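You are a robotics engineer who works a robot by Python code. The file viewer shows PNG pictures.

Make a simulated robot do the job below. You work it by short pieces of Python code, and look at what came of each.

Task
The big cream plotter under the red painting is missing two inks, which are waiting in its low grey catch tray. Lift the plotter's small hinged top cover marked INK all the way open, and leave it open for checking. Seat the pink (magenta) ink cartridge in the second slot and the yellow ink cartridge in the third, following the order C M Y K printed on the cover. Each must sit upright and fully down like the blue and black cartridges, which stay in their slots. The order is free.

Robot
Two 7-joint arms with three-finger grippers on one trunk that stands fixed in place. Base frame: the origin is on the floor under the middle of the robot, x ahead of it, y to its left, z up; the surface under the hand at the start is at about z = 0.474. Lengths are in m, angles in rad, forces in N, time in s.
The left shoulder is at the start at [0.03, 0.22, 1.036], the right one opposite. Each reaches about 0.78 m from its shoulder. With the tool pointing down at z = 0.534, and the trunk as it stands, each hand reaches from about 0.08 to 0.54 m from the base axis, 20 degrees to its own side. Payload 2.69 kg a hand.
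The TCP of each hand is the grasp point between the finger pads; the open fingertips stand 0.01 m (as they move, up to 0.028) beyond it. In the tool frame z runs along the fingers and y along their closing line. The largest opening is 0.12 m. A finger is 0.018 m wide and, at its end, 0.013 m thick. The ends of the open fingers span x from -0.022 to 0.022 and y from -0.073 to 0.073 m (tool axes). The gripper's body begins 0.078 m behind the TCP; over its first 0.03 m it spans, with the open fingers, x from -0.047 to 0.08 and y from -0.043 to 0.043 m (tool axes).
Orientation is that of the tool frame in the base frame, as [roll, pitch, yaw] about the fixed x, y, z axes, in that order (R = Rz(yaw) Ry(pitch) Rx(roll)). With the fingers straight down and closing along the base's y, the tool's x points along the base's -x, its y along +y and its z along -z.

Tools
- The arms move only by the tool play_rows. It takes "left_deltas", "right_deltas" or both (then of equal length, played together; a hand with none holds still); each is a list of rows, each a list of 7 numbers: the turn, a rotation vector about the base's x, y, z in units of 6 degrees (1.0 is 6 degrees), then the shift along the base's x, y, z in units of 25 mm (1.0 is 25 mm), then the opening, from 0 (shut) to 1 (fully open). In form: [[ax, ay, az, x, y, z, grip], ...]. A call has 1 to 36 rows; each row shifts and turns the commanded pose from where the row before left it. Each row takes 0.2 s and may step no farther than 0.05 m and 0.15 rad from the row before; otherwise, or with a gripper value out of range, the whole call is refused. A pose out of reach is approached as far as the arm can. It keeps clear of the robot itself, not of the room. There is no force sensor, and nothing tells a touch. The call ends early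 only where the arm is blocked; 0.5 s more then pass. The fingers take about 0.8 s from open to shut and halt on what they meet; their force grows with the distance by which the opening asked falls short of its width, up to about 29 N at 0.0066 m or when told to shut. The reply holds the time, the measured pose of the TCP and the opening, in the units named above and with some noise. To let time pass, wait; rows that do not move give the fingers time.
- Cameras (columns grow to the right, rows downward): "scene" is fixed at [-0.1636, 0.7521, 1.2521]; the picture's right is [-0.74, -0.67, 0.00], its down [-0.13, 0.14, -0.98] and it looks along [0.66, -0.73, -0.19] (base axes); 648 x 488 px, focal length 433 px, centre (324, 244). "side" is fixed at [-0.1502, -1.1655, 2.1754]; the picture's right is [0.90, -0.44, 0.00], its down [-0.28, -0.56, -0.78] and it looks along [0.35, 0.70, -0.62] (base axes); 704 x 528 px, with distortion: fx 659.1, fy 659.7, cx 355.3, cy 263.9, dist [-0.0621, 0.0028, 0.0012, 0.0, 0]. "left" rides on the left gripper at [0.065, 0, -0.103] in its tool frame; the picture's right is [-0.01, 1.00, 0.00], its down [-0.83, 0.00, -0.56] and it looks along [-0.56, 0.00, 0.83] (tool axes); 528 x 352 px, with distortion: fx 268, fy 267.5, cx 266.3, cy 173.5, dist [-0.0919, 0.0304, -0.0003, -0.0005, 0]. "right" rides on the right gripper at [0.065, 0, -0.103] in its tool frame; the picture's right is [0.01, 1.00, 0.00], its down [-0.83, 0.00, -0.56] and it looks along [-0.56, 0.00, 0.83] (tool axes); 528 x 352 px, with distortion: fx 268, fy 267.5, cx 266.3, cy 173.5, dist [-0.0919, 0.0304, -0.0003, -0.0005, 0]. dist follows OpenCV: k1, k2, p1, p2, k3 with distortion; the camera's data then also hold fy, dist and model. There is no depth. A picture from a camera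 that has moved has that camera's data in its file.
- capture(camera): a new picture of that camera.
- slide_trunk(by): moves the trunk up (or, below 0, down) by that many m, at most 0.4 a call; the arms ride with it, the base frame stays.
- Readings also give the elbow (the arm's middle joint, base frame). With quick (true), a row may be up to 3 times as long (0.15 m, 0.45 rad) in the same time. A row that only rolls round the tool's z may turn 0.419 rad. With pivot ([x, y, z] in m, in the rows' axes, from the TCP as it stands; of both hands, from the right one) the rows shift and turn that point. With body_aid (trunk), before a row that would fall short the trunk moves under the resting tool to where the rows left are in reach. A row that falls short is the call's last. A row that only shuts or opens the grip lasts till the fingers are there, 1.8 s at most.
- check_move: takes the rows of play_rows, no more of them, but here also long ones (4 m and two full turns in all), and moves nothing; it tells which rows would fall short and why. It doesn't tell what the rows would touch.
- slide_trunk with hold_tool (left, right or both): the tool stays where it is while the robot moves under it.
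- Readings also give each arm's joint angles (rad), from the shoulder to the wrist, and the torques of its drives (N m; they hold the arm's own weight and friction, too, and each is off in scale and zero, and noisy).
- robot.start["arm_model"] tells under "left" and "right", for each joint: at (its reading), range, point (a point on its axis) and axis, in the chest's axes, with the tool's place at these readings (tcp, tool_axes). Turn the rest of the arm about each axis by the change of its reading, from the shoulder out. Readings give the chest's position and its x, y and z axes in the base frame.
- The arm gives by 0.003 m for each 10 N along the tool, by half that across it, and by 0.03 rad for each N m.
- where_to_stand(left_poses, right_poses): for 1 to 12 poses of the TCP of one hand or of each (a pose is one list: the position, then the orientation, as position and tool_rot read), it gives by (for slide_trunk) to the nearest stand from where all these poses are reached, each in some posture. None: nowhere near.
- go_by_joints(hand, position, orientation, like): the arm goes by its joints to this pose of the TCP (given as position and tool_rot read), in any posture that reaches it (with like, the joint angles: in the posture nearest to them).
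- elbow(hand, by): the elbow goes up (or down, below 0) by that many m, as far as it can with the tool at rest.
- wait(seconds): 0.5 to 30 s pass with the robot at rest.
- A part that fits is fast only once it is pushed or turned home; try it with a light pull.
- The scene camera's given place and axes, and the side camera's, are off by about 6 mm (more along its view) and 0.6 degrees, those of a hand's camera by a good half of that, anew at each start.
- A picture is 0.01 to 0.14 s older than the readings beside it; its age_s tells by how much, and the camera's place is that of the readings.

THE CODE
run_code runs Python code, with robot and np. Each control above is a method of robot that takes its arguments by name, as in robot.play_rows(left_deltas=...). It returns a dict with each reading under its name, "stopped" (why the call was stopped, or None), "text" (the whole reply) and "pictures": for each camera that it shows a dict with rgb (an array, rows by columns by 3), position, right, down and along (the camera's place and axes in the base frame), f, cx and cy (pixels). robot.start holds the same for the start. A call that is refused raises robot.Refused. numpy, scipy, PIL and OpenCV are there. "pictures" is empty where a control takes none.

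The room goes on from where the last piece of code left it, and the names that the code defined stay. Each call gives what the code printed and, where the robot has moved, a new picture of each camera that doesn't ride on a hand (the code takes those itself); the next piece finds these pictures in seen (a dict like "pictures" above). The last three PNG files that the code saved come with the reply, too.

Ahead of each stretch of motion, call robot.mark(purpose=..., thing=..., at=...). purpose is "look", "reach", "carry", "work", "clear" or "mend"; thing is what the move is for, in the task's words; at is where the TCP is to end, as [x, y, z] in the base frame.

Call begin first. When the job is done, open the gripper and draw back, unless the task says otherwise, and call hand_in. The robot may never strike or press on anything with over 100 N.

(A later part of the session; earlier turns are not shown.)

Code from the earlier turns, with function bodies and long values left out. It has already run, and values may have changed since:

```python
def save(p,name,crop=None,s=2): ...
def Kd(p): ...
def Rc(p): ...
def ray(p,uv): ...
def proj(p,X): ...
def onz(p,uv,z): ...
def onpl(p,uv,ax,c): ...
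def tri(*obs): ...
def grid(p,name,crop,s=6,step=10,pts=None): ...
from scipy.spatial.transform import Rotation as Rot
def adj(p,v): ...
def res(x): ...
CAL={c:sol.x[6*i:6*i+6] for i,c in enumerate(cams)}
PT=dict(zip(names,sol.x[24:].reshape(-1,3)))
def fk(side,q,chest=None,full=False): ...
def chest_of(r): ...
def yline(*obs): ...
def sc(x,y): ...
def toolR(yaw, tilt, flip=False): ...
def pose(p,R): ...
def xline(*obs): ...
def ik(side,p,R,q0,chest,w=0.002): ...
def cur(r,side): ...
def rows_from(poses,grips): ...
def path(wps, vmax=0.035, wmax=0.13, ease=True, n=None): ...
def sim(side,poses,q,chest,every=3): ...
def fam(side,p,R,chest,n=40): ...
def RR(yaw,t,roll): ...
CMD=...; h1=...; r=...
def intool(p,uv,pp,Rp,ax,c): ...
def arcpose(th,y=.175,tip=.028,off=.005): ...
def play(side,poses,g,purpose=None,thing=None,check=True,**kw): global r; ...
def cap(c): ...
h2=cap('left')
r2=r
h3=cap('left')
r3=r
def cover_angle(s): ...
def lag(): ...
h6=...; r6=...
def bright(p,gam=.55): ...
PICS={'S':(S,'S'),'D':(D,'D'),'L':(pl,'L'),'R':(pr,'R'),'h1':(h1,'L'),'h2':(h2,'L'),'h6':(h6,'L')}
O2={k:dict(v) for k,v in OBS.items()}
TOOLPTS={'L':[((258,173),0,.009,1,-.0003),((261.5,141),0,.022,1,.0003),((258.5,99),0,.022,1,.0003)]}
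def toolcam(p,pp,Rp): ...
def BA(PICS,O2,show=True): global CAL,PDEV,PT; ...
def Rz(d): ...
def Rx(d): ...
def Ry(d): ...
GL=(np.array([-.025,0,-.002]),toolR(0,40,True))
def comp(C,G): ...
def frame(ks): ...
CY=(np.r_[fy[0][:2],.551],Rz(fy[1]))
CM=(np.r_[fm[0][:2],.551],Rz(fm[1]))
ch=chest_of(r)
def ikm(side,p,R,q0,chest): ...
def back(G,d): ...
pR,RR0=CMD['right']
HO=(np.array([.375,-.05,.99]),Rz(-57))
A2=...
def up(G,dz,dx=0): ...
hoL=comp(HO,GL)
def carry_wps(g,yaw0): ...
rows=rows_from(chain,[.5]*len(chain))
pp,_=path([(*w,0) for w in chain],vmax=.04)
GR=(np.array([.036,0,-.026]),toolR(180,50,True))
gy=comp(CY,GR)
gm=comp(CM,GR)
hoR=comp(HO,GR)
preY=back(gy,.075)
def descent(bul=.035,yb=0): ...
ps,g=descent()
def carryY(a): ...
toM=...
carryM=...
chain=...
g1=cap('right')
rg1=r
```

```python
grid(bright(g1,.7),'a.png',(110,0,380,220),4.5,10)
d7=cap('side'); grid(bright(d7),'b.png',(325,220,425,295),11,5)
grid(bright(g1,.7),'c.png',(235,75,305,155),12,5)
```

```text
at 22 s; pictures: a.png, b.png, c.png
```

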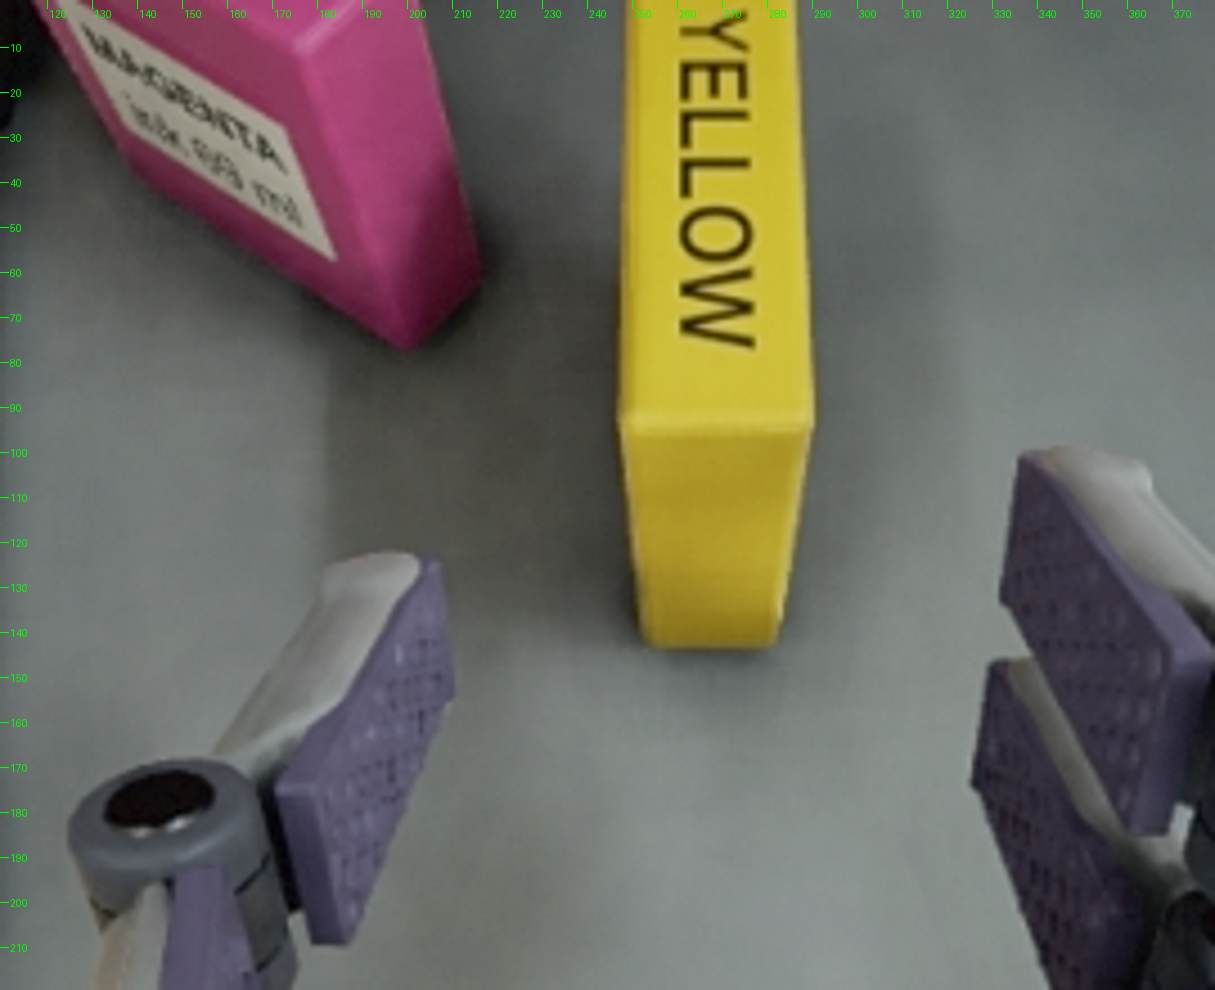

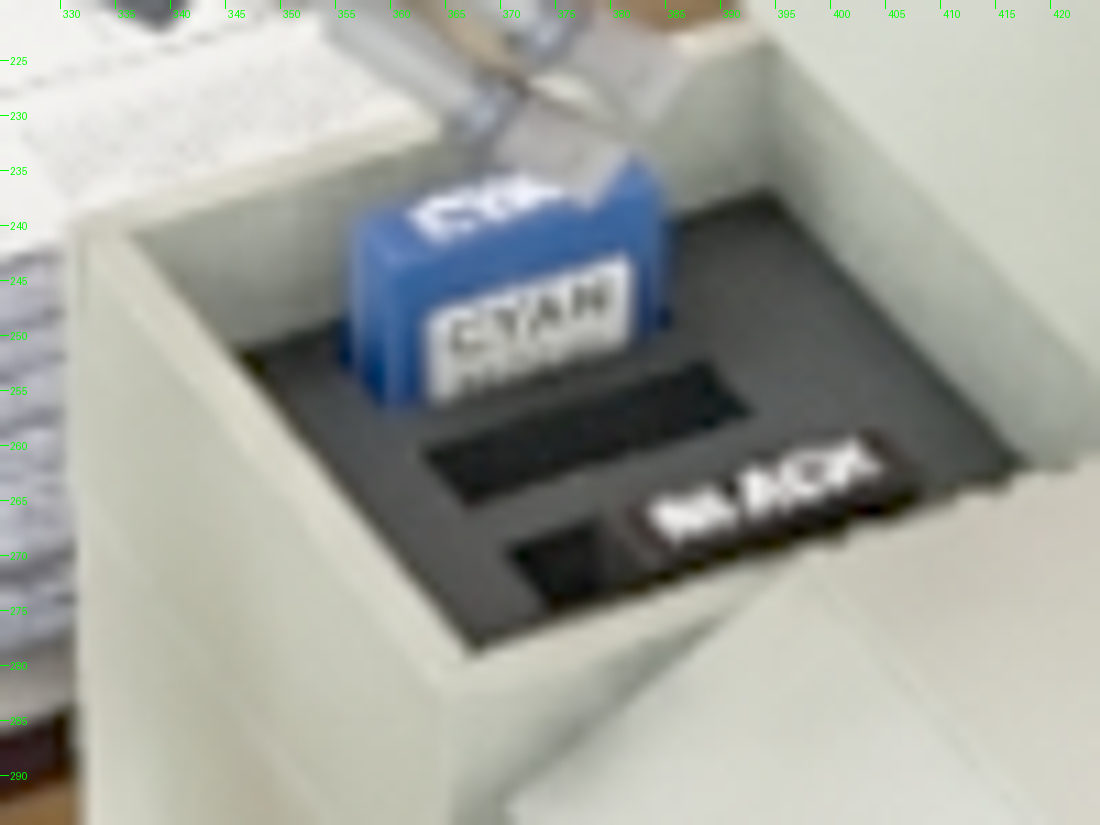

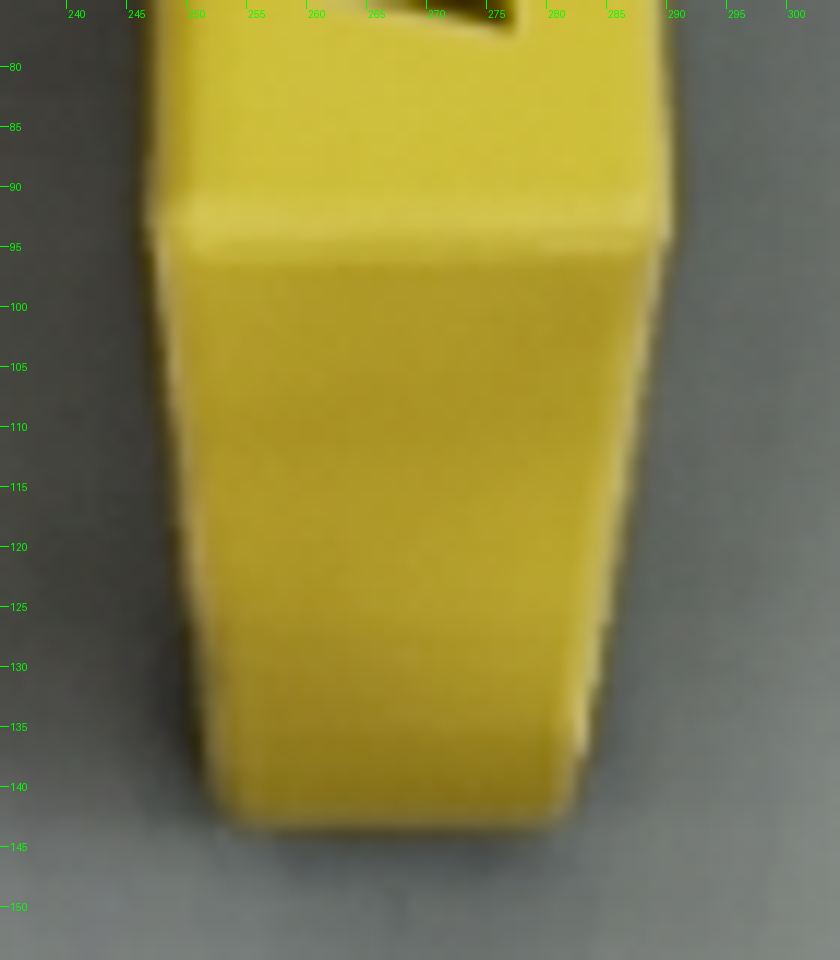

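```python
PICS['g1']=(g1,'R')
O2['Y1']['g1']=(290.7,93.5);O2['Y2']['g1']=(246.8,93.5);O2['Yb']['g1']=(252,143.7)
O2['Yb2']=dict(g1=(282.3,143.5),L=(151.5,79.5),R=(306,74),D=(378.5,451))
O2['M2']['g1']=(176,10);O2['Mb']['g1']=(200,78)
O2['Mb2']=dict(g1=(217,61),R=(319.5,106))
O2['Mb3']=dict(g1=(137.5,37),S=(296.7,444),L=(198.5,123.5))
O2['s2NL']['D']=(362.7,260.7);O2['s2NR']['D']=(367,265.7);O2['s3NL']['D']=(370.3,269);O2['innerFR']['D']=(367.5,279.3)
O2['cyNR']['D']=(360.5,243.3)
O2['cyNL']=dict(h6=(172.3,197),D=(356.5,239))
BA(PICS,O2,False)
for k in PT:
    if k[0] in'YMscb' : print(k,PT[k].round(4))
ga=adj(g1,CAL['R']+PDEV['g1']); pp_,Rp_=cur(rg1,'right')
print('pads',intool(ga,(207.5,124),pp_,Rp_,0,.009),intool(ga,(336,100.5),pp_,Rp_,0,.022),intool(ga,(329.5,146.5),pp_,Rp_,0,-.004),intool(ga,(326,174),pp_,Rp_,0,-.022),intool(ga,(210.5,153),pp_,Rp_,0,-.009))
zt=np.mean([PT[k][2] for k in('Y1','Y2')])
a=[onz(ga,uv,zt) for uv in((246.8,90),(290.7,90),(248.5,2),(286.5,2))]; print(np.round(a,4))
d=(a[0]+a[1]-a[2]-a[3]); print(np.degrees(np.arctan2(d[1],d[0])))
print(frame(['Y1','Y2','Y3','Y4']),frame(['M1','M2','M3','M4']))
```

```text
S [ 0.0008  0.0019 -0.0121  0.0038 -0.0038  0.0001]
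D [ 0.0007 -0.001  -0.015  -0.0019 -0.0053 -0.0028]
L [ 0.0026  0.0005  0.      0.0066 -0.0004 -0.0073]
R [-0.001  -0.0006  0.0012  0.004   0.001  -0.0025]
bL [0.9296 0.2867 1.0122]
bR [0.9359 0.0701 1.0116]
M [0.6202 0.164  1.0141]
Y1 [ 0.4629 -0.1101  0.5524]
Y2 [ 0.4661 -0.085   0.5523]
Y3 [ 0.5447 -0.1224  0.5539]
Y4 [ 0.5485 -0.0993  0.5517]
Yb [ 0.4652 -0.0851  0.48  ]
M1 [ 0.556  -0.064   0.5529]
M2 [ 0.5408 -0.0469  0.5514]
M3 [ 0.6171 -0.008   0.5524]
M4 [0.6002 0.0113 0.5532]
Mb [ 0.5398 -0.0466  0.4772]
seamLtop [0.5009 0.2793 1.0045]
seamLlow [0.506  0.2819 0.912 ]
seamRlow [0.5016 0.0752 0.9173]
boxFL [0.5013 0.2924 1.0039]
cyFL [0.6598 0.2626 0.9991]
cyFR [0.6583 0.2374 1.0005]
cyNR [0.5753 0.2375 1.    ]
bkFL [0.6591 0.1178 0.9987]
bkNL [0.5759 0.1186 0.9995]
bkNR [0.5757 0.095  0.9997]
s2NL [0.5712 0.2172 0.9514]
s2NR [0.5707 0.1868 0.9537]
s2FL [0.6619 0.2173 0.9536]
s2FR [0.6609 0.1873 0.9555]
s3NL [0.5708 0.1689 0.9532]
Yb2 [ 0.4635 -0.1104  0.4732]
Mb2 [ 0.5535 -0.0644  0.4804]
Mb3 [0.6003 0.0117 0.4777]
cyNL [0.5747 0.2617 1.0022]
pads [ 0.009  -0.032   0.0258] [0.022  0.0323 0.0248] [-0.004   0.0326  0.0258] [-0.022   0.033   0.0257] [-0.009  -0.0326  0.0272]
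[[ 0.4688 -0.0854  0.5523]
 [ 0.4647 -0.1108  0.5523]
 [ 0.5381 -0.0964  0.5523]
 [ 0.534  -0.1218  0.5523]]
170.98800404854126
(array([ 0.50553062, -0.10420612,  0.55257522]), np.float64(170.82784641978105), np.float64(0.08319532531413502)) (array([ 0.57852384, -0.02690862,  0.55248635]), np.float64(-136.52252858045802), np.float64(0.08299905943025658))
at 22 s; pictures: none, as the robot has not moved
```

```python
CY=(np.array([.506,-.1040,.552]),Rz(171.0)); gy=comp(CY,GR)
ps,g=path([(*CMD['right'],.5),(*gy,.4)],vmax=.022)
play('right',ps+[gy,gy],list(g)+[0,0],'reach','yellow ink cartridge')
g2=cap('right'); rg2=r; save(g2,'a.png')
s8=cap('scene'); grid(s8,'b.png',(290,375,440,460),7,10)
```

```text
stopped None pos [ 0.4699 -0.0971  0.5264] err [-0.0005  0.0013  0.0004] rot err [-0.001 -0.003 -0.002] w 0.0262 
 q [1.525, -0.105, 0.401, 1.281, -2.749, -1.066, -0.456] tq [11.72, -0.4, 1.74, -2.26, -0.3, -0.85, 0.01] elb [0.294, -0.1789, 0.9136]
at 24 s; pictures: scene, side, a.png, b.png
```

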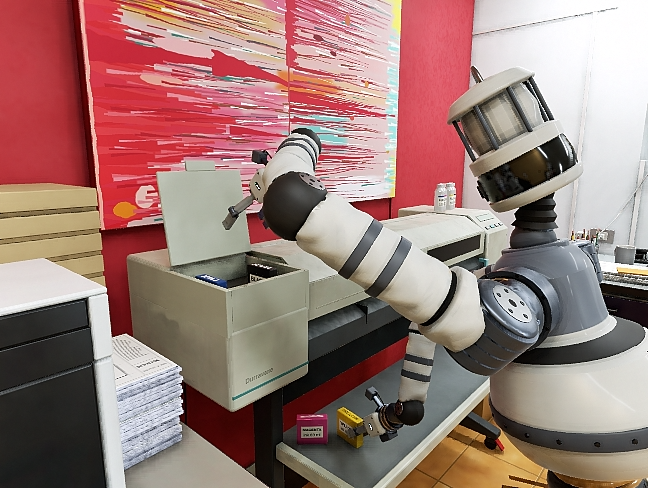

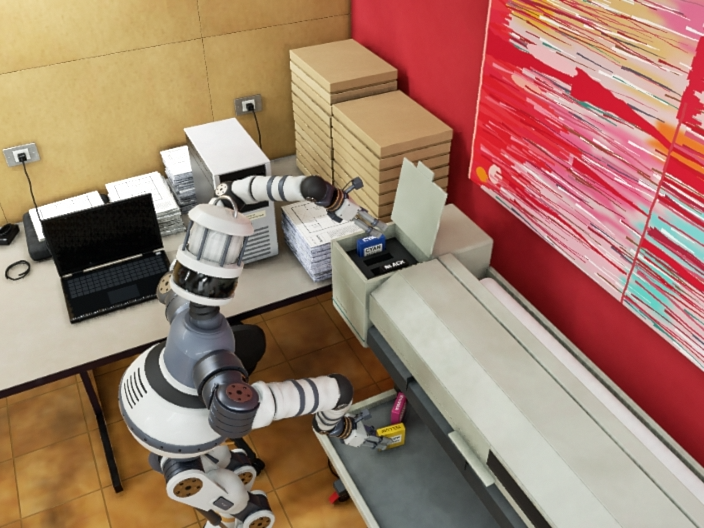

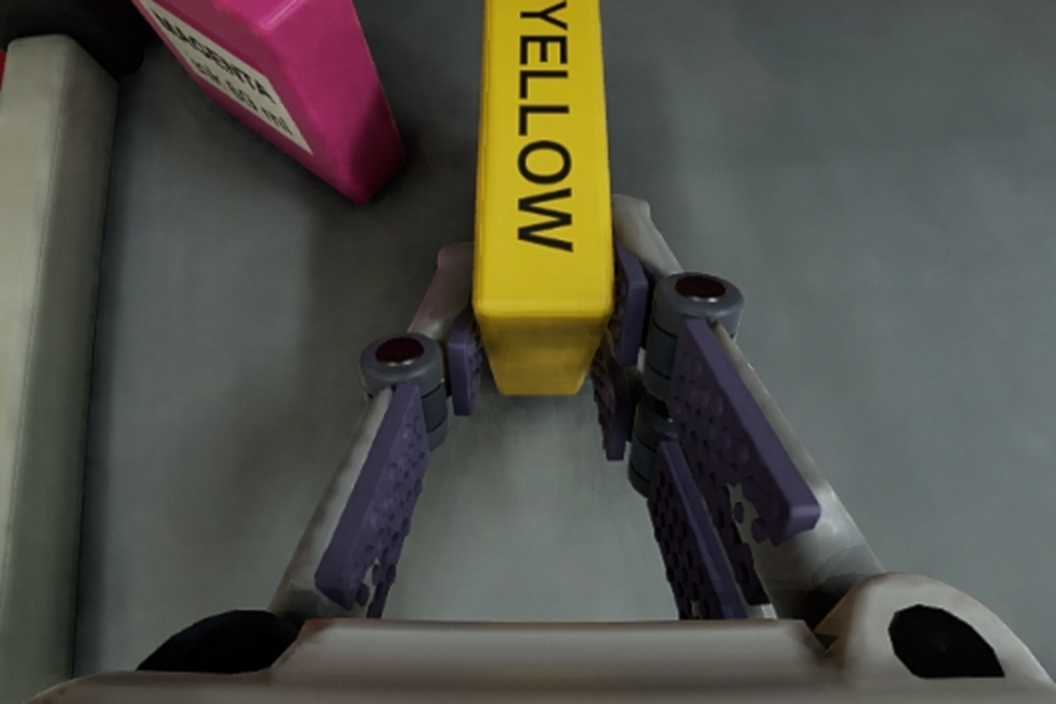

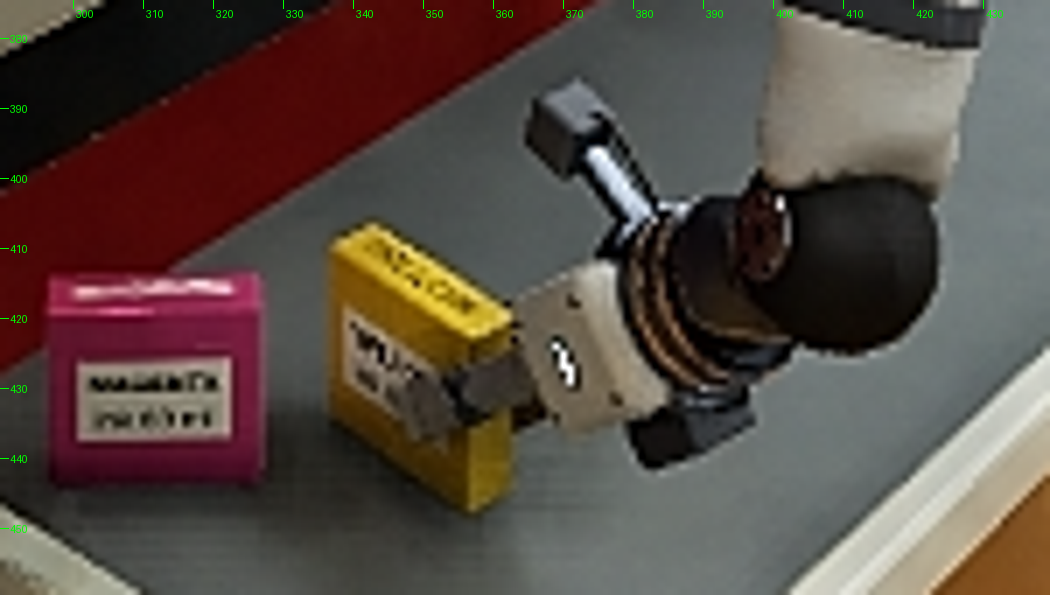

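```python
def inv(T): return -T[1].T@T[0],T[1].T
def held(tool,C):
    T=comp(inv(tool),C); return T
TY=held(cur(rg2,'right'),CY); print(TY[0]); TY=(TY[0]*[1,0,1],GR[1].T)
hoR=comp(HO,inv(TY)); hoL=comp(HO,GL); preL=back(hoL,.08)
wR=[gy,up(gy,.022,-.004),(np.array([.412,-.11,.64]),toolR(-3,38,True)),(np.array([.388,-.12,.75]),toolR(28,28,True)),(np.array([.388,-.11,.865]),toolR(83,33,True)),hoR]
psR,gR=path([(*w,0) for w in wR],vmax=.035,wmax=.135); n=len(gR)
pL=CMD['left']; k=7
psL,gL=path([(*pL,.75),(np.array([.455,.11,1.095]),toolR(-27,43,True),.6),(*preL,.5)],n=n-k)
psL=[pL]*k+psL; gL=[.75]*k+list(gL)
def play2(psL,gL,psR,gR,purpose,thing,at,go=True):
    global r
    a=rows_from(psL,gL);b=rows_from(psR,gR)
    c=robot.check_move(left_deltas=a,right_deltas=b); print(len(a),c['text'])
    if 'every row is in reach' not in c['text'] or not go: return False
    robot.mark(purpose=purpose,thing=thing,at=[float(v) for v in at])
    r=robot.play_rows(left_deltas=a,right_deltas=b); CMD['left']=psL[-1];CMD['right']=psR[-1]
    print('stopped',r['stopped'])
    for side,T in(('left',psL[-1]),('right',psR[-1])):
        a,b=cur(r,side); print(side,'pos',a,'err',(a-T[0]).round(4),'rot err',Rot.from_matrix(b@T[1].T).as_rotvec().round(3),'w',r[side+'_width'],'\n q',r[side+'_joint angles'],'tq',r[side+'_joint torques'],'elb',r[side+'_elbow'])
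    return True
# corners of the carried cartridge, for clearance
DIM=np.array([.084,.026,.075])
CORN=np.array([[sx*DIM[0]/2,sy*DIM[1]/2,-sz*DIM[2]] for sz in(0,1) for sx in(-1,1) for sy in(-1,1)])
def corners(C): return C[0]+CORN@C[1].T
for T in psR[::2]:
    c=corners(comp(T,TY)); print(T[0].round(3),'max x',c[:,0].max().round(3),'z',c[:,2].min().round(3),c[:,2].max().round(3))
full=robot.check_move(left_deltas=rows_from(psL[::3]+[preL,hoL],[.5]*40),right_deltas=rows_from(psR[::3]+[hoR,hoR],[0]*40)); print(full['text'])
play2(psL,gL,psR,gR,'carry','yellow ink cartridge',hoR[0],go=False)
```

```text
[0.04318568 0.00109021 0.01183166]
[ 0.47  -0.098  0.526] max x 0.55 z 0.476 0.551
[ 0.453 -0.1    0.576] max x 0.535 z 0.522 0.602
[ 0.415 -0.109  0.632] max x 0.498 z 0.569 0.658
[ 0.398 -0.115  0.689] max x 0.482 z 0.619 0.715
[ 0.388 -0.12   0.739] max x 0.469 z 0.665 0.765
[ 0.388 -0.119  0.777] max x 0.46 z 0.703 0.803
[ 0.388 -0.117  0.809] max x 0.447 z 0.735 0.834
[ 0.388 -0.114  0.838] max x 0.429 z 0.766 0.864
[ 0.388 -0.109  0.869] max x 0.409 z 0.799 0.895
[ 0.389 -0.102  0.903] max x 0.403 z 0.84 0.929
[ 0.392 -0.09   0.938] max x 0.407 z 0.883 0.964
[ 0.395 -0.081  0.965] max x 0.409 z 0.915 0.99
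every row is in reach
22 every row is in reach
at 24 s; pictures: scene, side
```

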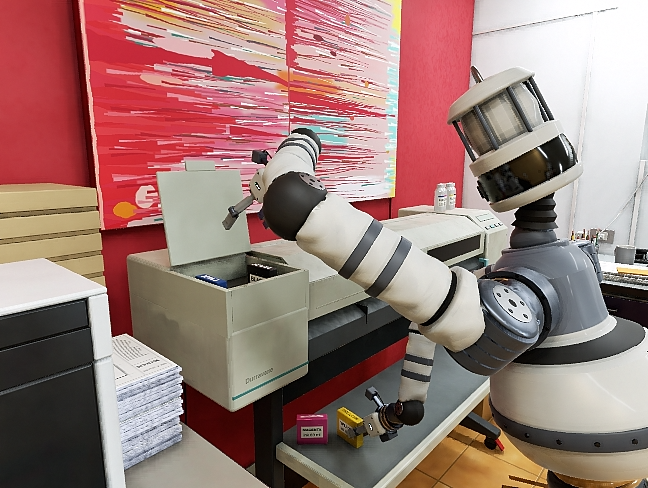

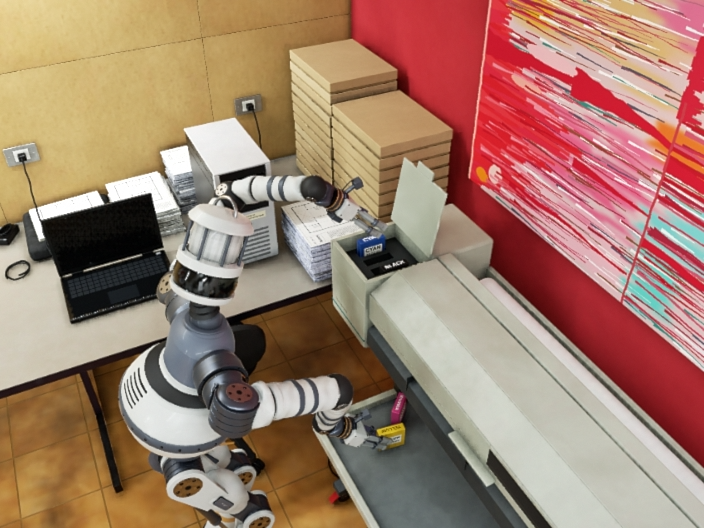

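```python
play2(psL,gL,psR,gR,'carry','yellow ink cartridge',hoR[0])
h7=cap('left');g3=cap('right');r7=r; save(h7,'a.png');save(g3,'b.png')
```

```text
22 every row is in reach
stopped None
left pos [0.3326 0.0134 1.0508] err [-0.0008 -0.0007  0.0015] rot err [ 0.005 -0.002 -0.001] w 0.0639 
 q [2.471, 0.738, 1.665, 2.204, -1.292, -1.1, -2.541] tq [9.81, -0.83, 6.26, -3.9, -0.57, 0.93, 0.07] elb [0.2217, 0.3949, 1.1718]
right pos [ 0.3955 -0.0811  0.9658] err [ 0.0004 -0.0002  0.0013] rot err [0.003 0.003 0.001] w 0.0262 
 q [2.69, 0.131, 0.159, 1.412, -2.604, 1.489, -2.257] tq [14.1, 1.0, 1.6, -5.66, 1.2, 0.79, 0.02] elb [0.2499, -0.2523, 1.226]
at 30 s; pictures: scene, side, a.png, b.png
```

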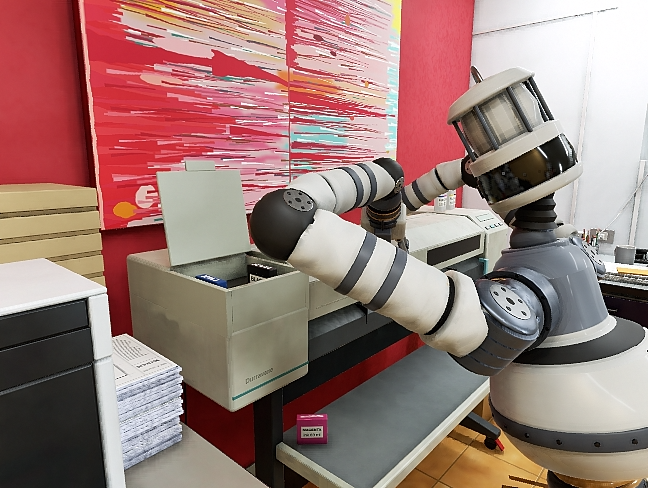

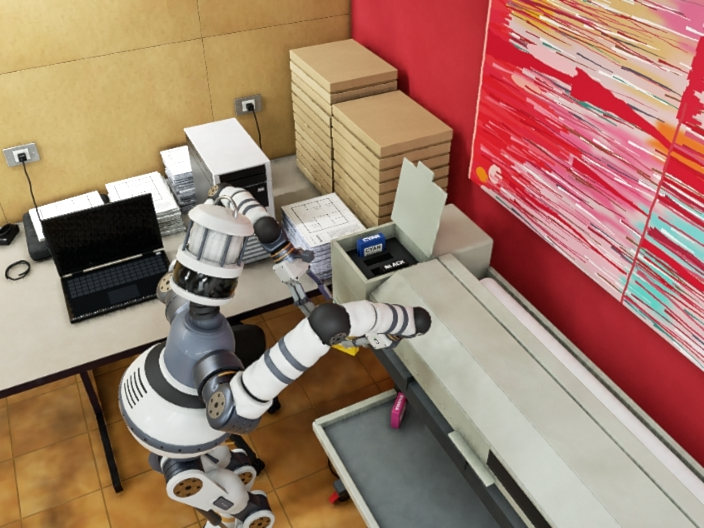

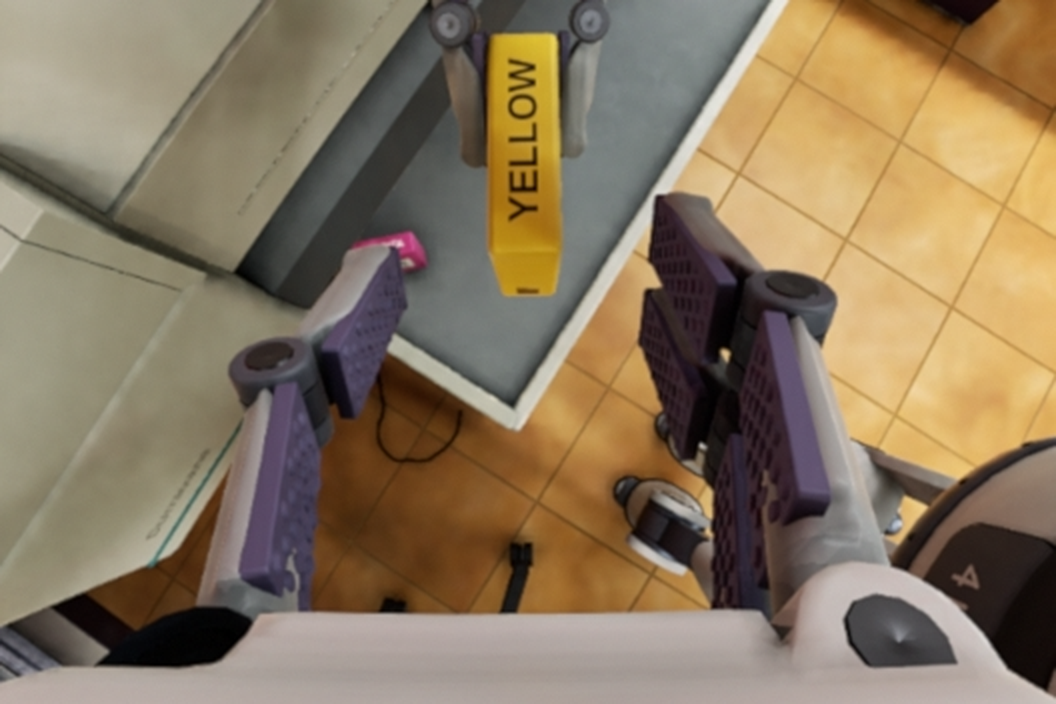

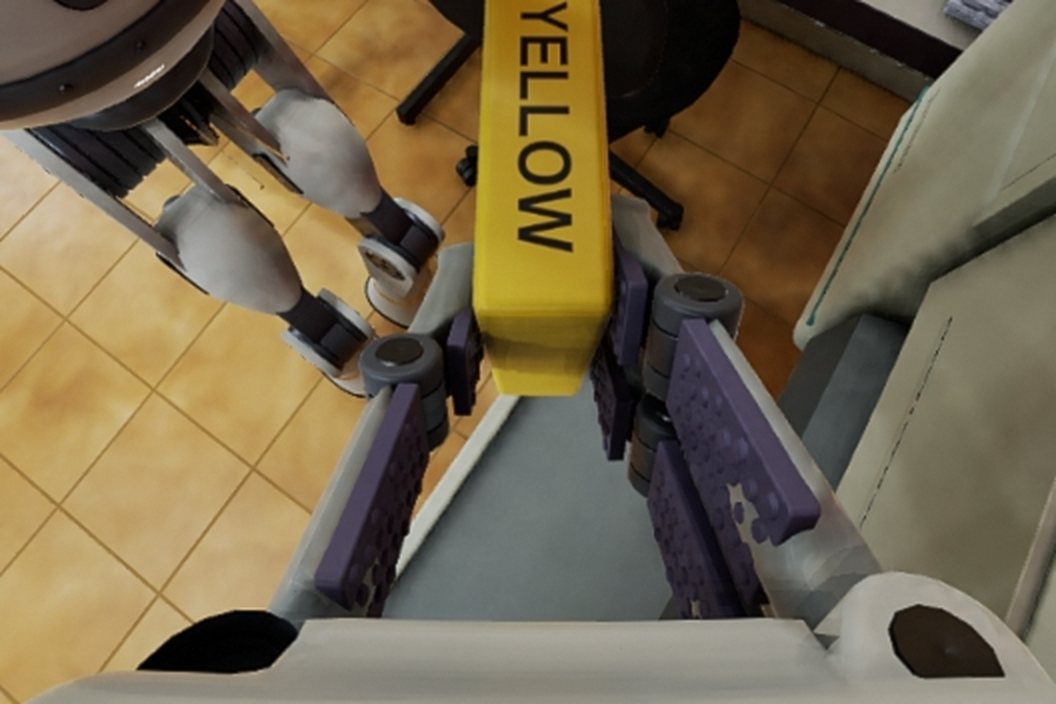

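```python
Cn=comp(cur(r7,'right'),TY); h7a=adj(h7,CAL['L'])
pts=proj(h7a,corners(Cn)); print(pts.round(1))
grid(h7,'a.png',(210,0,320,160),7,10,pts)
g3a=adj(g3,CAL['R']); pts=proj(g3a,corners(Cn)); print(pts.round(1))
grid(g3,'b.png',(200,0,350,240),5,10,pts)
```

```text
[[281.  124.6]
 [243.6 125.2]
 [278.5  16.2]
 [243.6  16.8]
 [277.4 146.4]
 [250.6 146.8]
 [275.8  65.6]
 [250.2  66.1]]
[[237.1 -13.9]
 [294.7 -13.7]
 [227.7 162.2]
 [302.5 162.4]
 [247.7  83.2]
 [284.3  83.3]
 [244.5 200.3]
 [286.6 200.5]]
at 30 s; pictures: a.png, b.png
```

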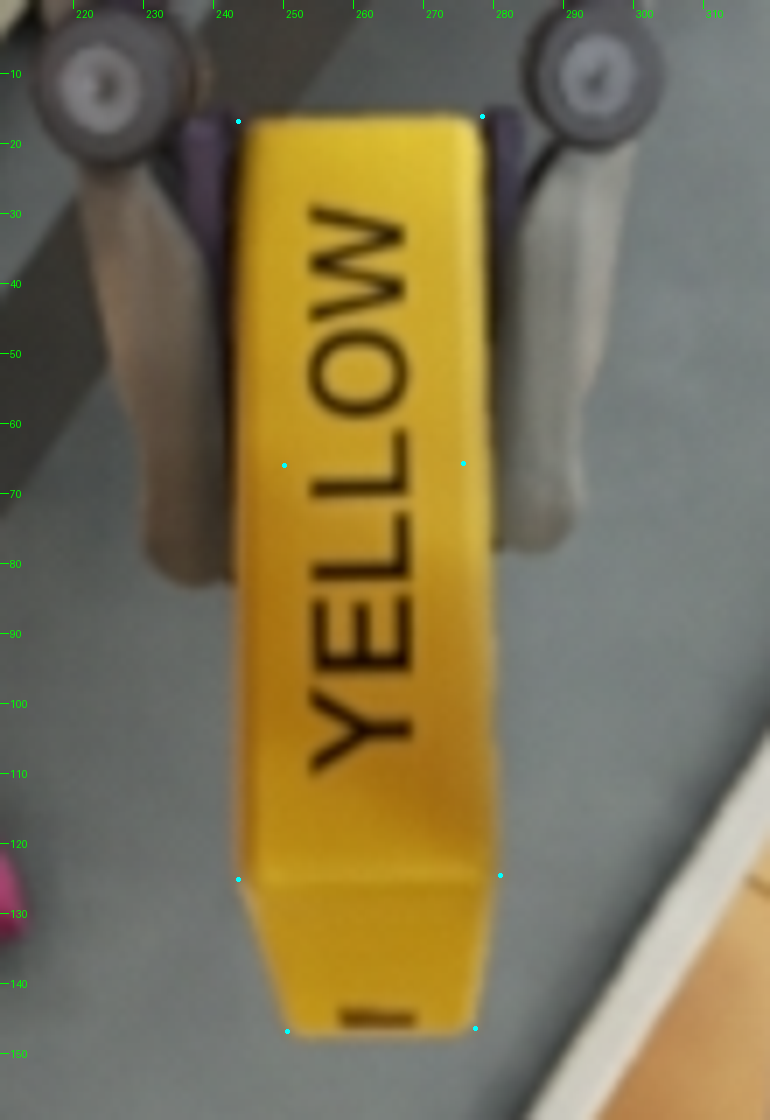

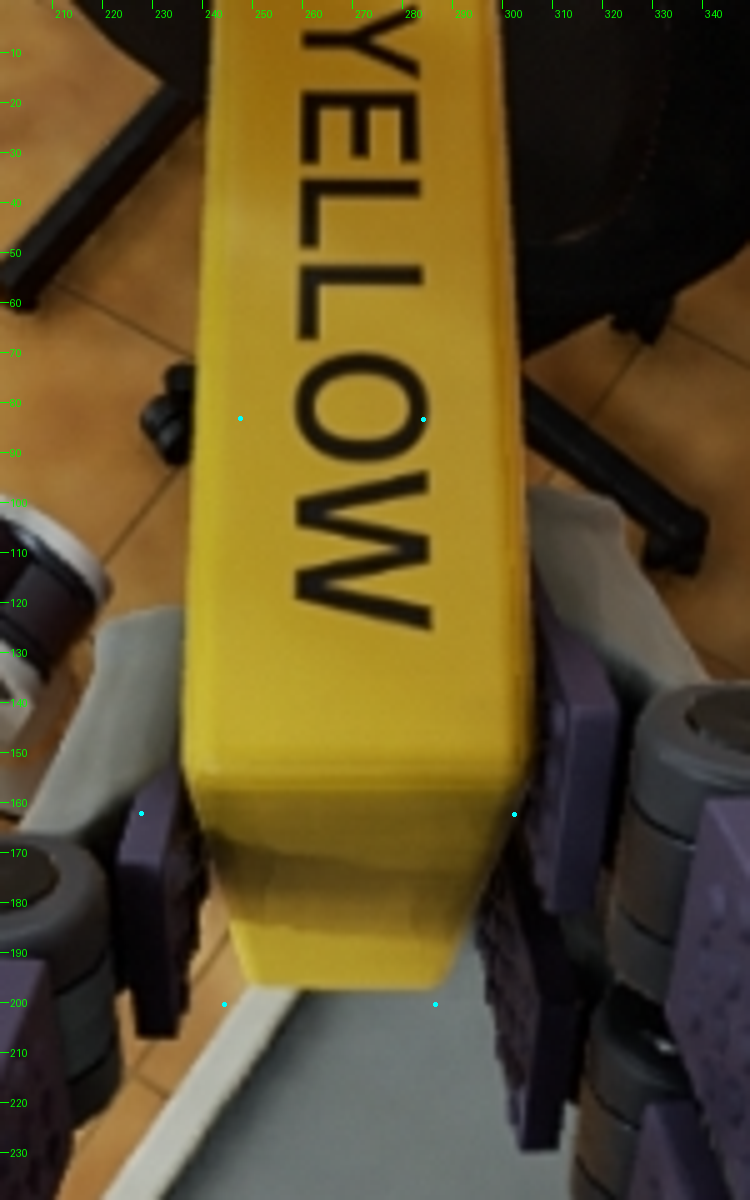

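```python
hoL=comp((Cn[0],HO[1]),GL); print(hoL[0])
hoL=(hoL[0]+np.array([.0003,.0003,-.001]),hoL[1])
ps,g=path([(*CMD['left'],.5),(*hoL,.4)],vmax=.022)
play('left',ps+[hoL,hoL],list(g)+[0,0],'reach','yellow ink cartridge')
print(r['right_position'],r['right_width'])
h8=cap('left');g4=cap('right');r8=r; save(h8,'a.png');save(g4,'b.png')
```

```text
[ 0.36187581 -0.02935268  0.98943631]
stopped None pos [ 0.3592 -0.0303  0.9906] err [-0.003  -0.0012  0.0022] rot err [ 0.006 -0.002  0.001] w 0.0264 
 q [2.33, 0.585, 1.539, 2.175, -1.562, -0.981, -2.417] tq [11.29, -0.68, 7.7, -2.31, -0.19, 1.3, 0.03] elb [0.2585, 0.3575, 1.1552]
[0.3951, -0.0815, 0.9657] 0.0262
at 32 s; pictures: scene, side, a.png, b.png
```

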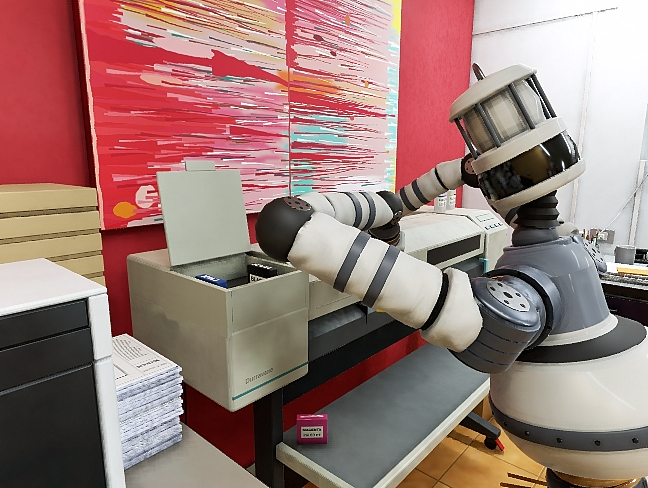

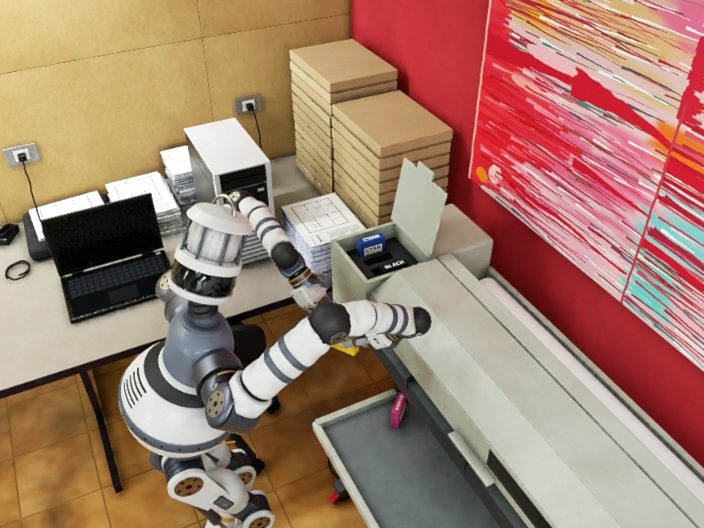

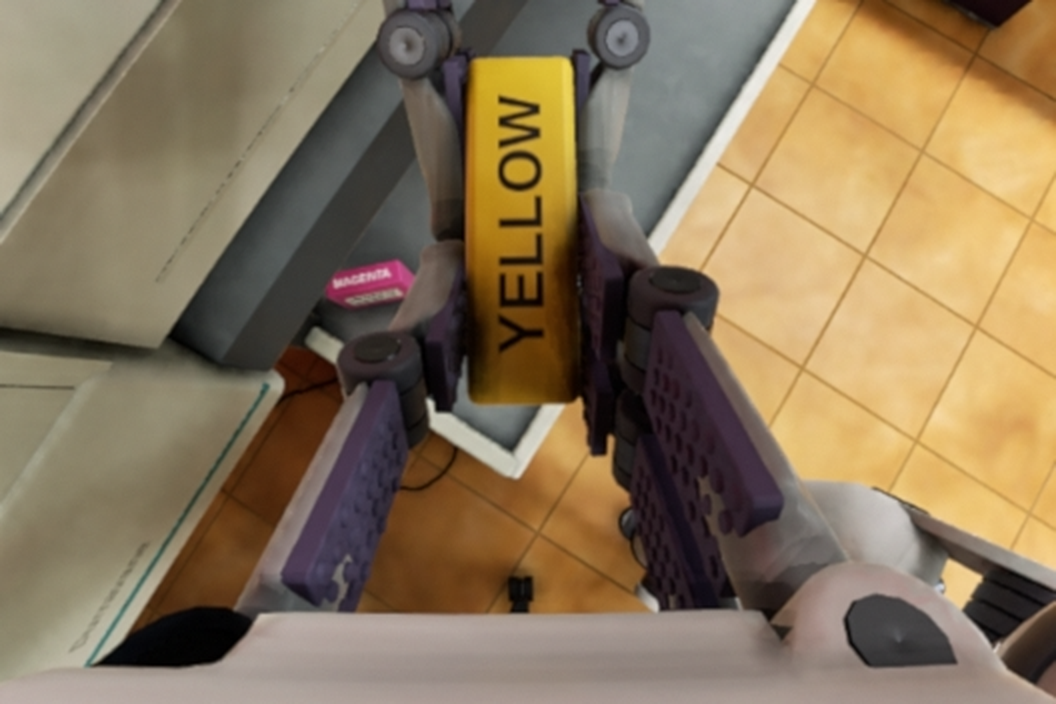

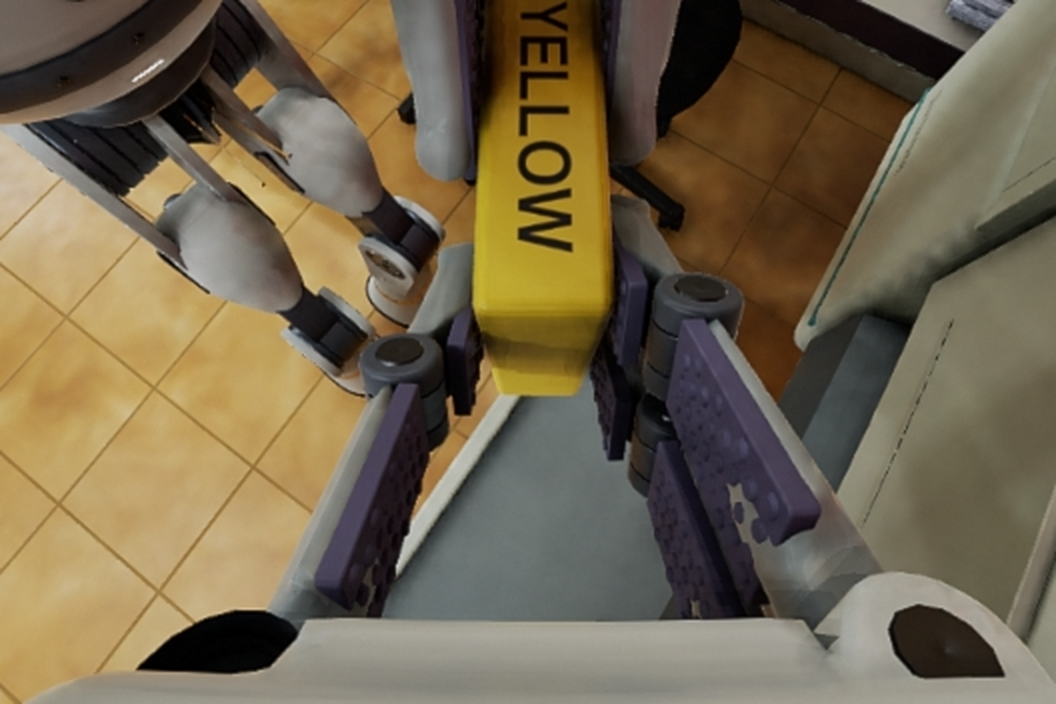

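```python
Cn8=comp(cur(r8,'right'),TY); TYL=held(cur(r8,'left'),Cn8); print('in left',TYL[0],inv(GL)[0],Rot.from_matrix(TYL[1]@GL[1]).as_rotvec())
h8a=adj(h8,CAL['L']); pts=proj(h8a,corners(Cn8)); print(pts.round(1))
grid(bright(h8,.8),'a.png',(200,10,330,230),5,10,pts)
grid(bright(g2,.7),'b.png',(60,0,230,120),7,10)
print(corners(TY).round(4))
```

```text
in left [ 0.02019755 -0.00196236  0.01595704] [0.02043669 0.         0.0145376 ] [-0.00056956  0.00177231 -0.00782449]
[[289.8 201.5]
 [232.8 202.3]
 [285.2  31.8]
 [233.2  32.9]
 [281.9 201.1]
 [246.6 201.6]
 [279.6  91.6]
 [245.9  92.3]]
[[ 0.0702 -0.013   0.044 ]
 [ 0.0702  0.013   0.044 ]
 [ 0.0162 -0.013  -0.0203]
 [ 0.0162  0.013  -0.0203]
 [ 0.0127 -0.013   0.0922]
 [ 0.0127  0.013   0.0922]
 [-0.0413 -0.013   0.0279]
 [-0.0413  0.013   0.0279]]
at 32 s; pictures: a.png, b.png
```

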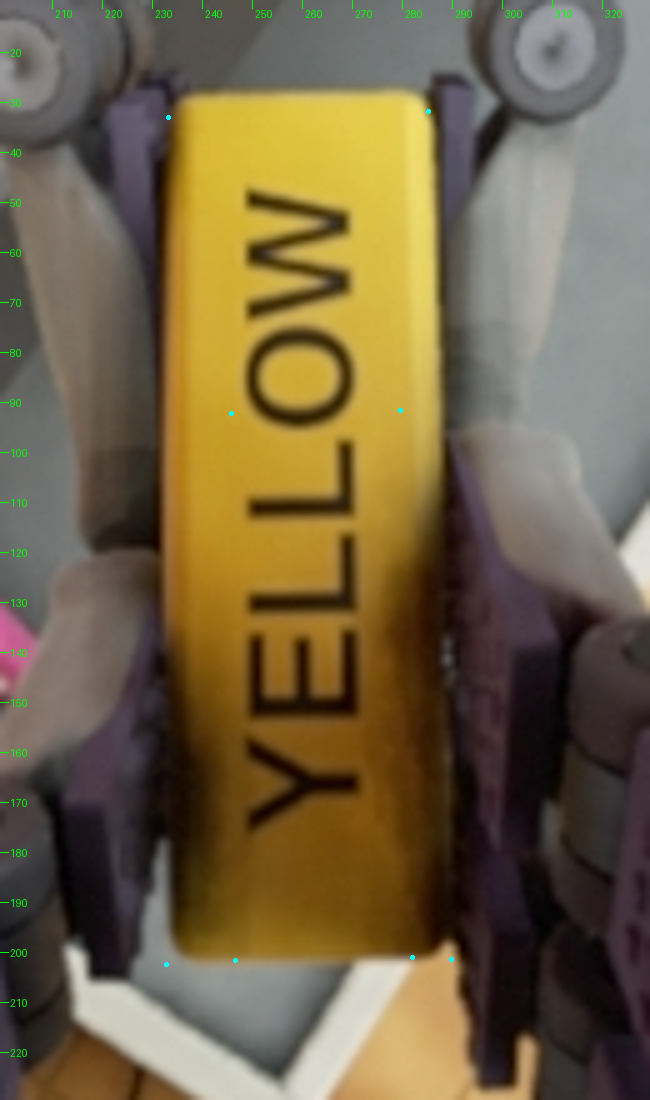

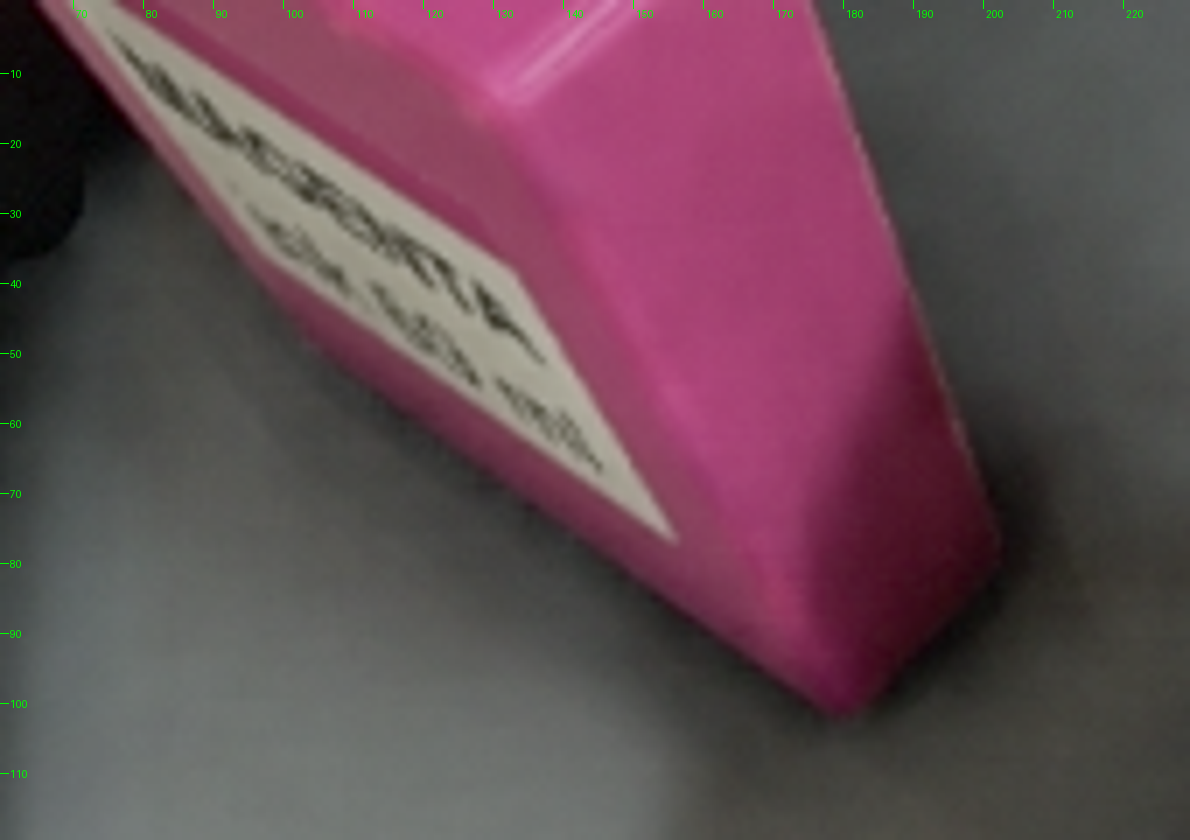

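```python
PICS['g2']=(g2,'R')
O2['M2']['g2']=(132,14.5);O2['Mb']['g2']=(180,103);O2['Mb2']['g2']=(203.5,78);O2['Mb3']['g2']=(105.5,49.5)
TOOLPTS['R']=[((271,154),2,-.019,1,0),((268.5,197),2,.029,1,0),((270.5,2),0,.066,1,0)]
TOOLPTS['L']=TOOLPTS['L'][:3]+[((261,201),2,-.009,1,0),((259.5,29),2,.044,1,0)]
print(corners(TYL).round(4)[:4])
BA(PICS,O2,False)
for k in PT:
    if k[0] in'Ms' or k[:2] in('cy','bk'): print(k,PT[k].round(4))
print(frame(['M1','M2','M3','M4']))
for nm,p_,rr,side in[('h1',h1,None,'left'),('h2',h2,r2,'left'),('h3',h3,r3,'left'),('h6',h6,r6,'left'),('h7',h7,r7,'left'),('h8',h8,r8,'left'),('g1',g1,rg1,'right'),('g2',g2,rg2,'right'),('g3',g3,r7,'right'),('g4',g4,r8,'right')]:
    if rr: t=toolcam(p_,*cur(rr,side)); print(nm,t['position'].round(4),t['right'].round(4),t['along'].round(4))
```

```text
[[-0.0119  0.0113 -0.011 ]
 [-0.0121 -0.0147 -0.011 ]
 [ 0.0525  0.0108  0.0429]
 [ 0.0523 -0.0152  0.0429]]
S [ 0.0011  0.002  -0.011   0.0035 -0.0034  0.0002]
D [ 0.0007 -0.0009 -0.0125 -0.0021 -0.0053 -0.0028]
L [ 0.0028  0.0004  0.      0.0068 -0.0002 -0.0071]
R [-0.0021 -0.0015 -0.0012  0.0064  0.0001 -0.0046]
M [0.6201 0.1641 1.0144]
M1 [ 0.5561 -0.0638  0.5538]
M2 [ 0.541  -0.0466  0.5526]
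M3 [ 0.6174 -0.0077  0.5532]
M4 [0.6004 0.0116 0.5542]
Mb [ 0.5397 -0.0462  0.4786]
seamLtop [0.5009 0.2792 1.0047]
seamLlow [0.5065 0.282  0.9113]
seamRlow [0.5014 0.0753 0.9177]
cyFL [0.6598 0.2625 0.9993]
cyFR [0.6582 0.2373 1.0007]
cyNR [0.5753 0.2374 1.0002]
bkFL [0.659  0.1178 0.999 ]
bkNL [0.5759 0.1186 0.9997]
bkNR [0.5758 0.095  1.    ]
s2NL [0.5712 0.217  0.9518]
s2NR [0.5706 0.1867 0.954 ]
s2FL [0.6617 0.2171 0.954 ]
s2FR [0.6607 0.1872 0.9559]
s3NL [0.5708 0.1688 0.9536]
Mb2 [ 0.5544 -0.0644  0.4816]
Mb3 [0.601  0.011  0.4769]
cyNL [0.5747 0.2615 1.0025]
(array([ 0.57872678, -0.02661849,  0.55343015]), np.float64(-136.57827823835265), np.float64(0.08308843439651224))
h2 [ 0.0658  0.0013 -0.103 ] [-0.0046  1.      0.0023] [-0.5558 -0.0044  0.8312]
h3 [ 0.0656  0.0016 -0.1033] [-0.0032  1.     -0.0016] [-5.544e-01 -4.000e-04  8.323e-01]
h6 [ 0.0663  0.0005 -0.1043] [-0.0059  1.      0.0031] [-0.5572 -0.0059  0.8304]
h7 [ 0.0656 -0.001  -0.1044] [-0.0048  0.9999 -0.0014] [-0.5566 -0.0016  0.8308]
h8 [ 0.0677 -0.0014 -0.1044] [-0.0044  0.9999  0.0022] [-0.5559 -0.0043  0.8313]
g1 [ 0.0646 -0.0008 -0.1036] [4.8000e-03 1.0001e+00 1.0000e-04] [-0.5555  0.0027  0.8315]
g2 [ 0.0629  0.0008 -0.1024] [0.0058 1.0001 0.002 ] [-0.5567  0.0017  0.8307]
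g3 [ 0.0654  0.0015 -0.1009] [0.0053 1.     0.0024] [-0.5575  0.001   0.8302]
g4 [ 0.0651  0.0013 -0.1011] [4.2e-03 1.0e+00 3.0e-04] [-0.5561  0.0021  0.8311]
at 32 s; pictures: none, as the robot has not moved
```

```python
def mount(side):
    sg=-1 if side=='left' else 1
    a=np.array([-.5563,.0027*sg,.8310]);rr=np.array([.0049*sg,1,0]);a/=np.linalg.norm(a);rr-=a*(rr@a);rr/=np.linalg.norm(rr)
    return np.array([rr,np.cross(a,rr),a])
def tp(p,side):
    Rt=Rc(p).T@mount(side); return np.array(p['position'])-Rt@np.array([.065,0,-.103]),Rt
for nm,p_,side,T in[('h8',h8,'left',CMD['left']),('g4',g4,'right',CMD['right']),('g3',g3,'right',CMD['right']),('g2',g2,'right',gy),('h7',h7,'left',preL)]:
    a,b=tp(p_,side); print(nm,(a-T[0]).round(4),Rot.from_matrix(b@T[1].T).as_rotvec().round(4))
DIM=np.array([.085,.026,.075]);CORN=np.array([[sx*DIM[0]/2,sy*DIM[1]/2,-sz*DIM[2]] for sz in(0,1) for sx in(-1,1) for sy in(-1,1)])
TY2=held(tp(g2,'right'),CY); TYL=held(tp(h8,'left'),comp(tp(g4,'right'),TY2)); print(TY2[0],TYL[0],Rot.from_matrix(TYL[1]@GL[1]).as_rotvec())
print(proj(adj(h8,CAL['L']),corners(comp(tp(h8,'left'),TYL))).round(1)[:4])
h6a=adj(h6,CAL['L'])
for z in(.954,):
    s2c=np.array([onz(h6a,uv,z) for uv in((228,207.3),(255.3,207),(229.7,129),(255.3,128.7))]); s3c=np.array([onz(h6a,uv,z) for uv in((272,206.8),(299.3,206.5),(271,128.7),(296.3,128.5))])
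    print(s2c.round(4),s2c.mean(0),s3c.round(4),s3c.mean(0))
CM=(np.array([.5787,-.0266,.553]),Rz(-136.6)); gm=comp(CM,GR); preM=back(gm,.07)
```

```text
h8 [-0.001  -0.0014  0.005 ] [ 0.0066 -0.0035  0.0028]
g4 [0.0003 0.0014 0.0001] [0.0016 0.0023 0.0065]
g3 [0.0006 0.0018 0.0002] [0.0016 0.0028 0.0028]
g2 [-0.0016  0.0007 -0.0016] [-0.0004 -0.0028 -0.0003]
h7 [-0.0004  0.0002  0.003 ] [ 0.0047 -0.0008 -0.0014]
[0.04530707 0.00044294 0.01123017] [ 0.01613995 -0.00204571  0.01512928] [-0.00314026  0.00385159 -0.00785382]
[[285.8 208.3]
 [228.4 209.1]
 [281.5  34.3]
 [229.   35.5]]
[[0.5711 0.2172 0.954 ]
 [0.5711 0.1875 0.954 ]
 [0.6625 0.2175 0.954 ]
 [0.6624 0.1876 0.954 ]] [0.61679226 0.20244269 0.954     ] [[0.5712 0.1694 0.954 ]
 [0.5711 0.1398 0.954 ]
 [0.6622 0.1693 0.954 ]
 [0.6621 0.1398 0.954 ]] [0.61665006 0.15457841 0.954     ]
at 32 s; pictures: none, as the robot has not moved
```

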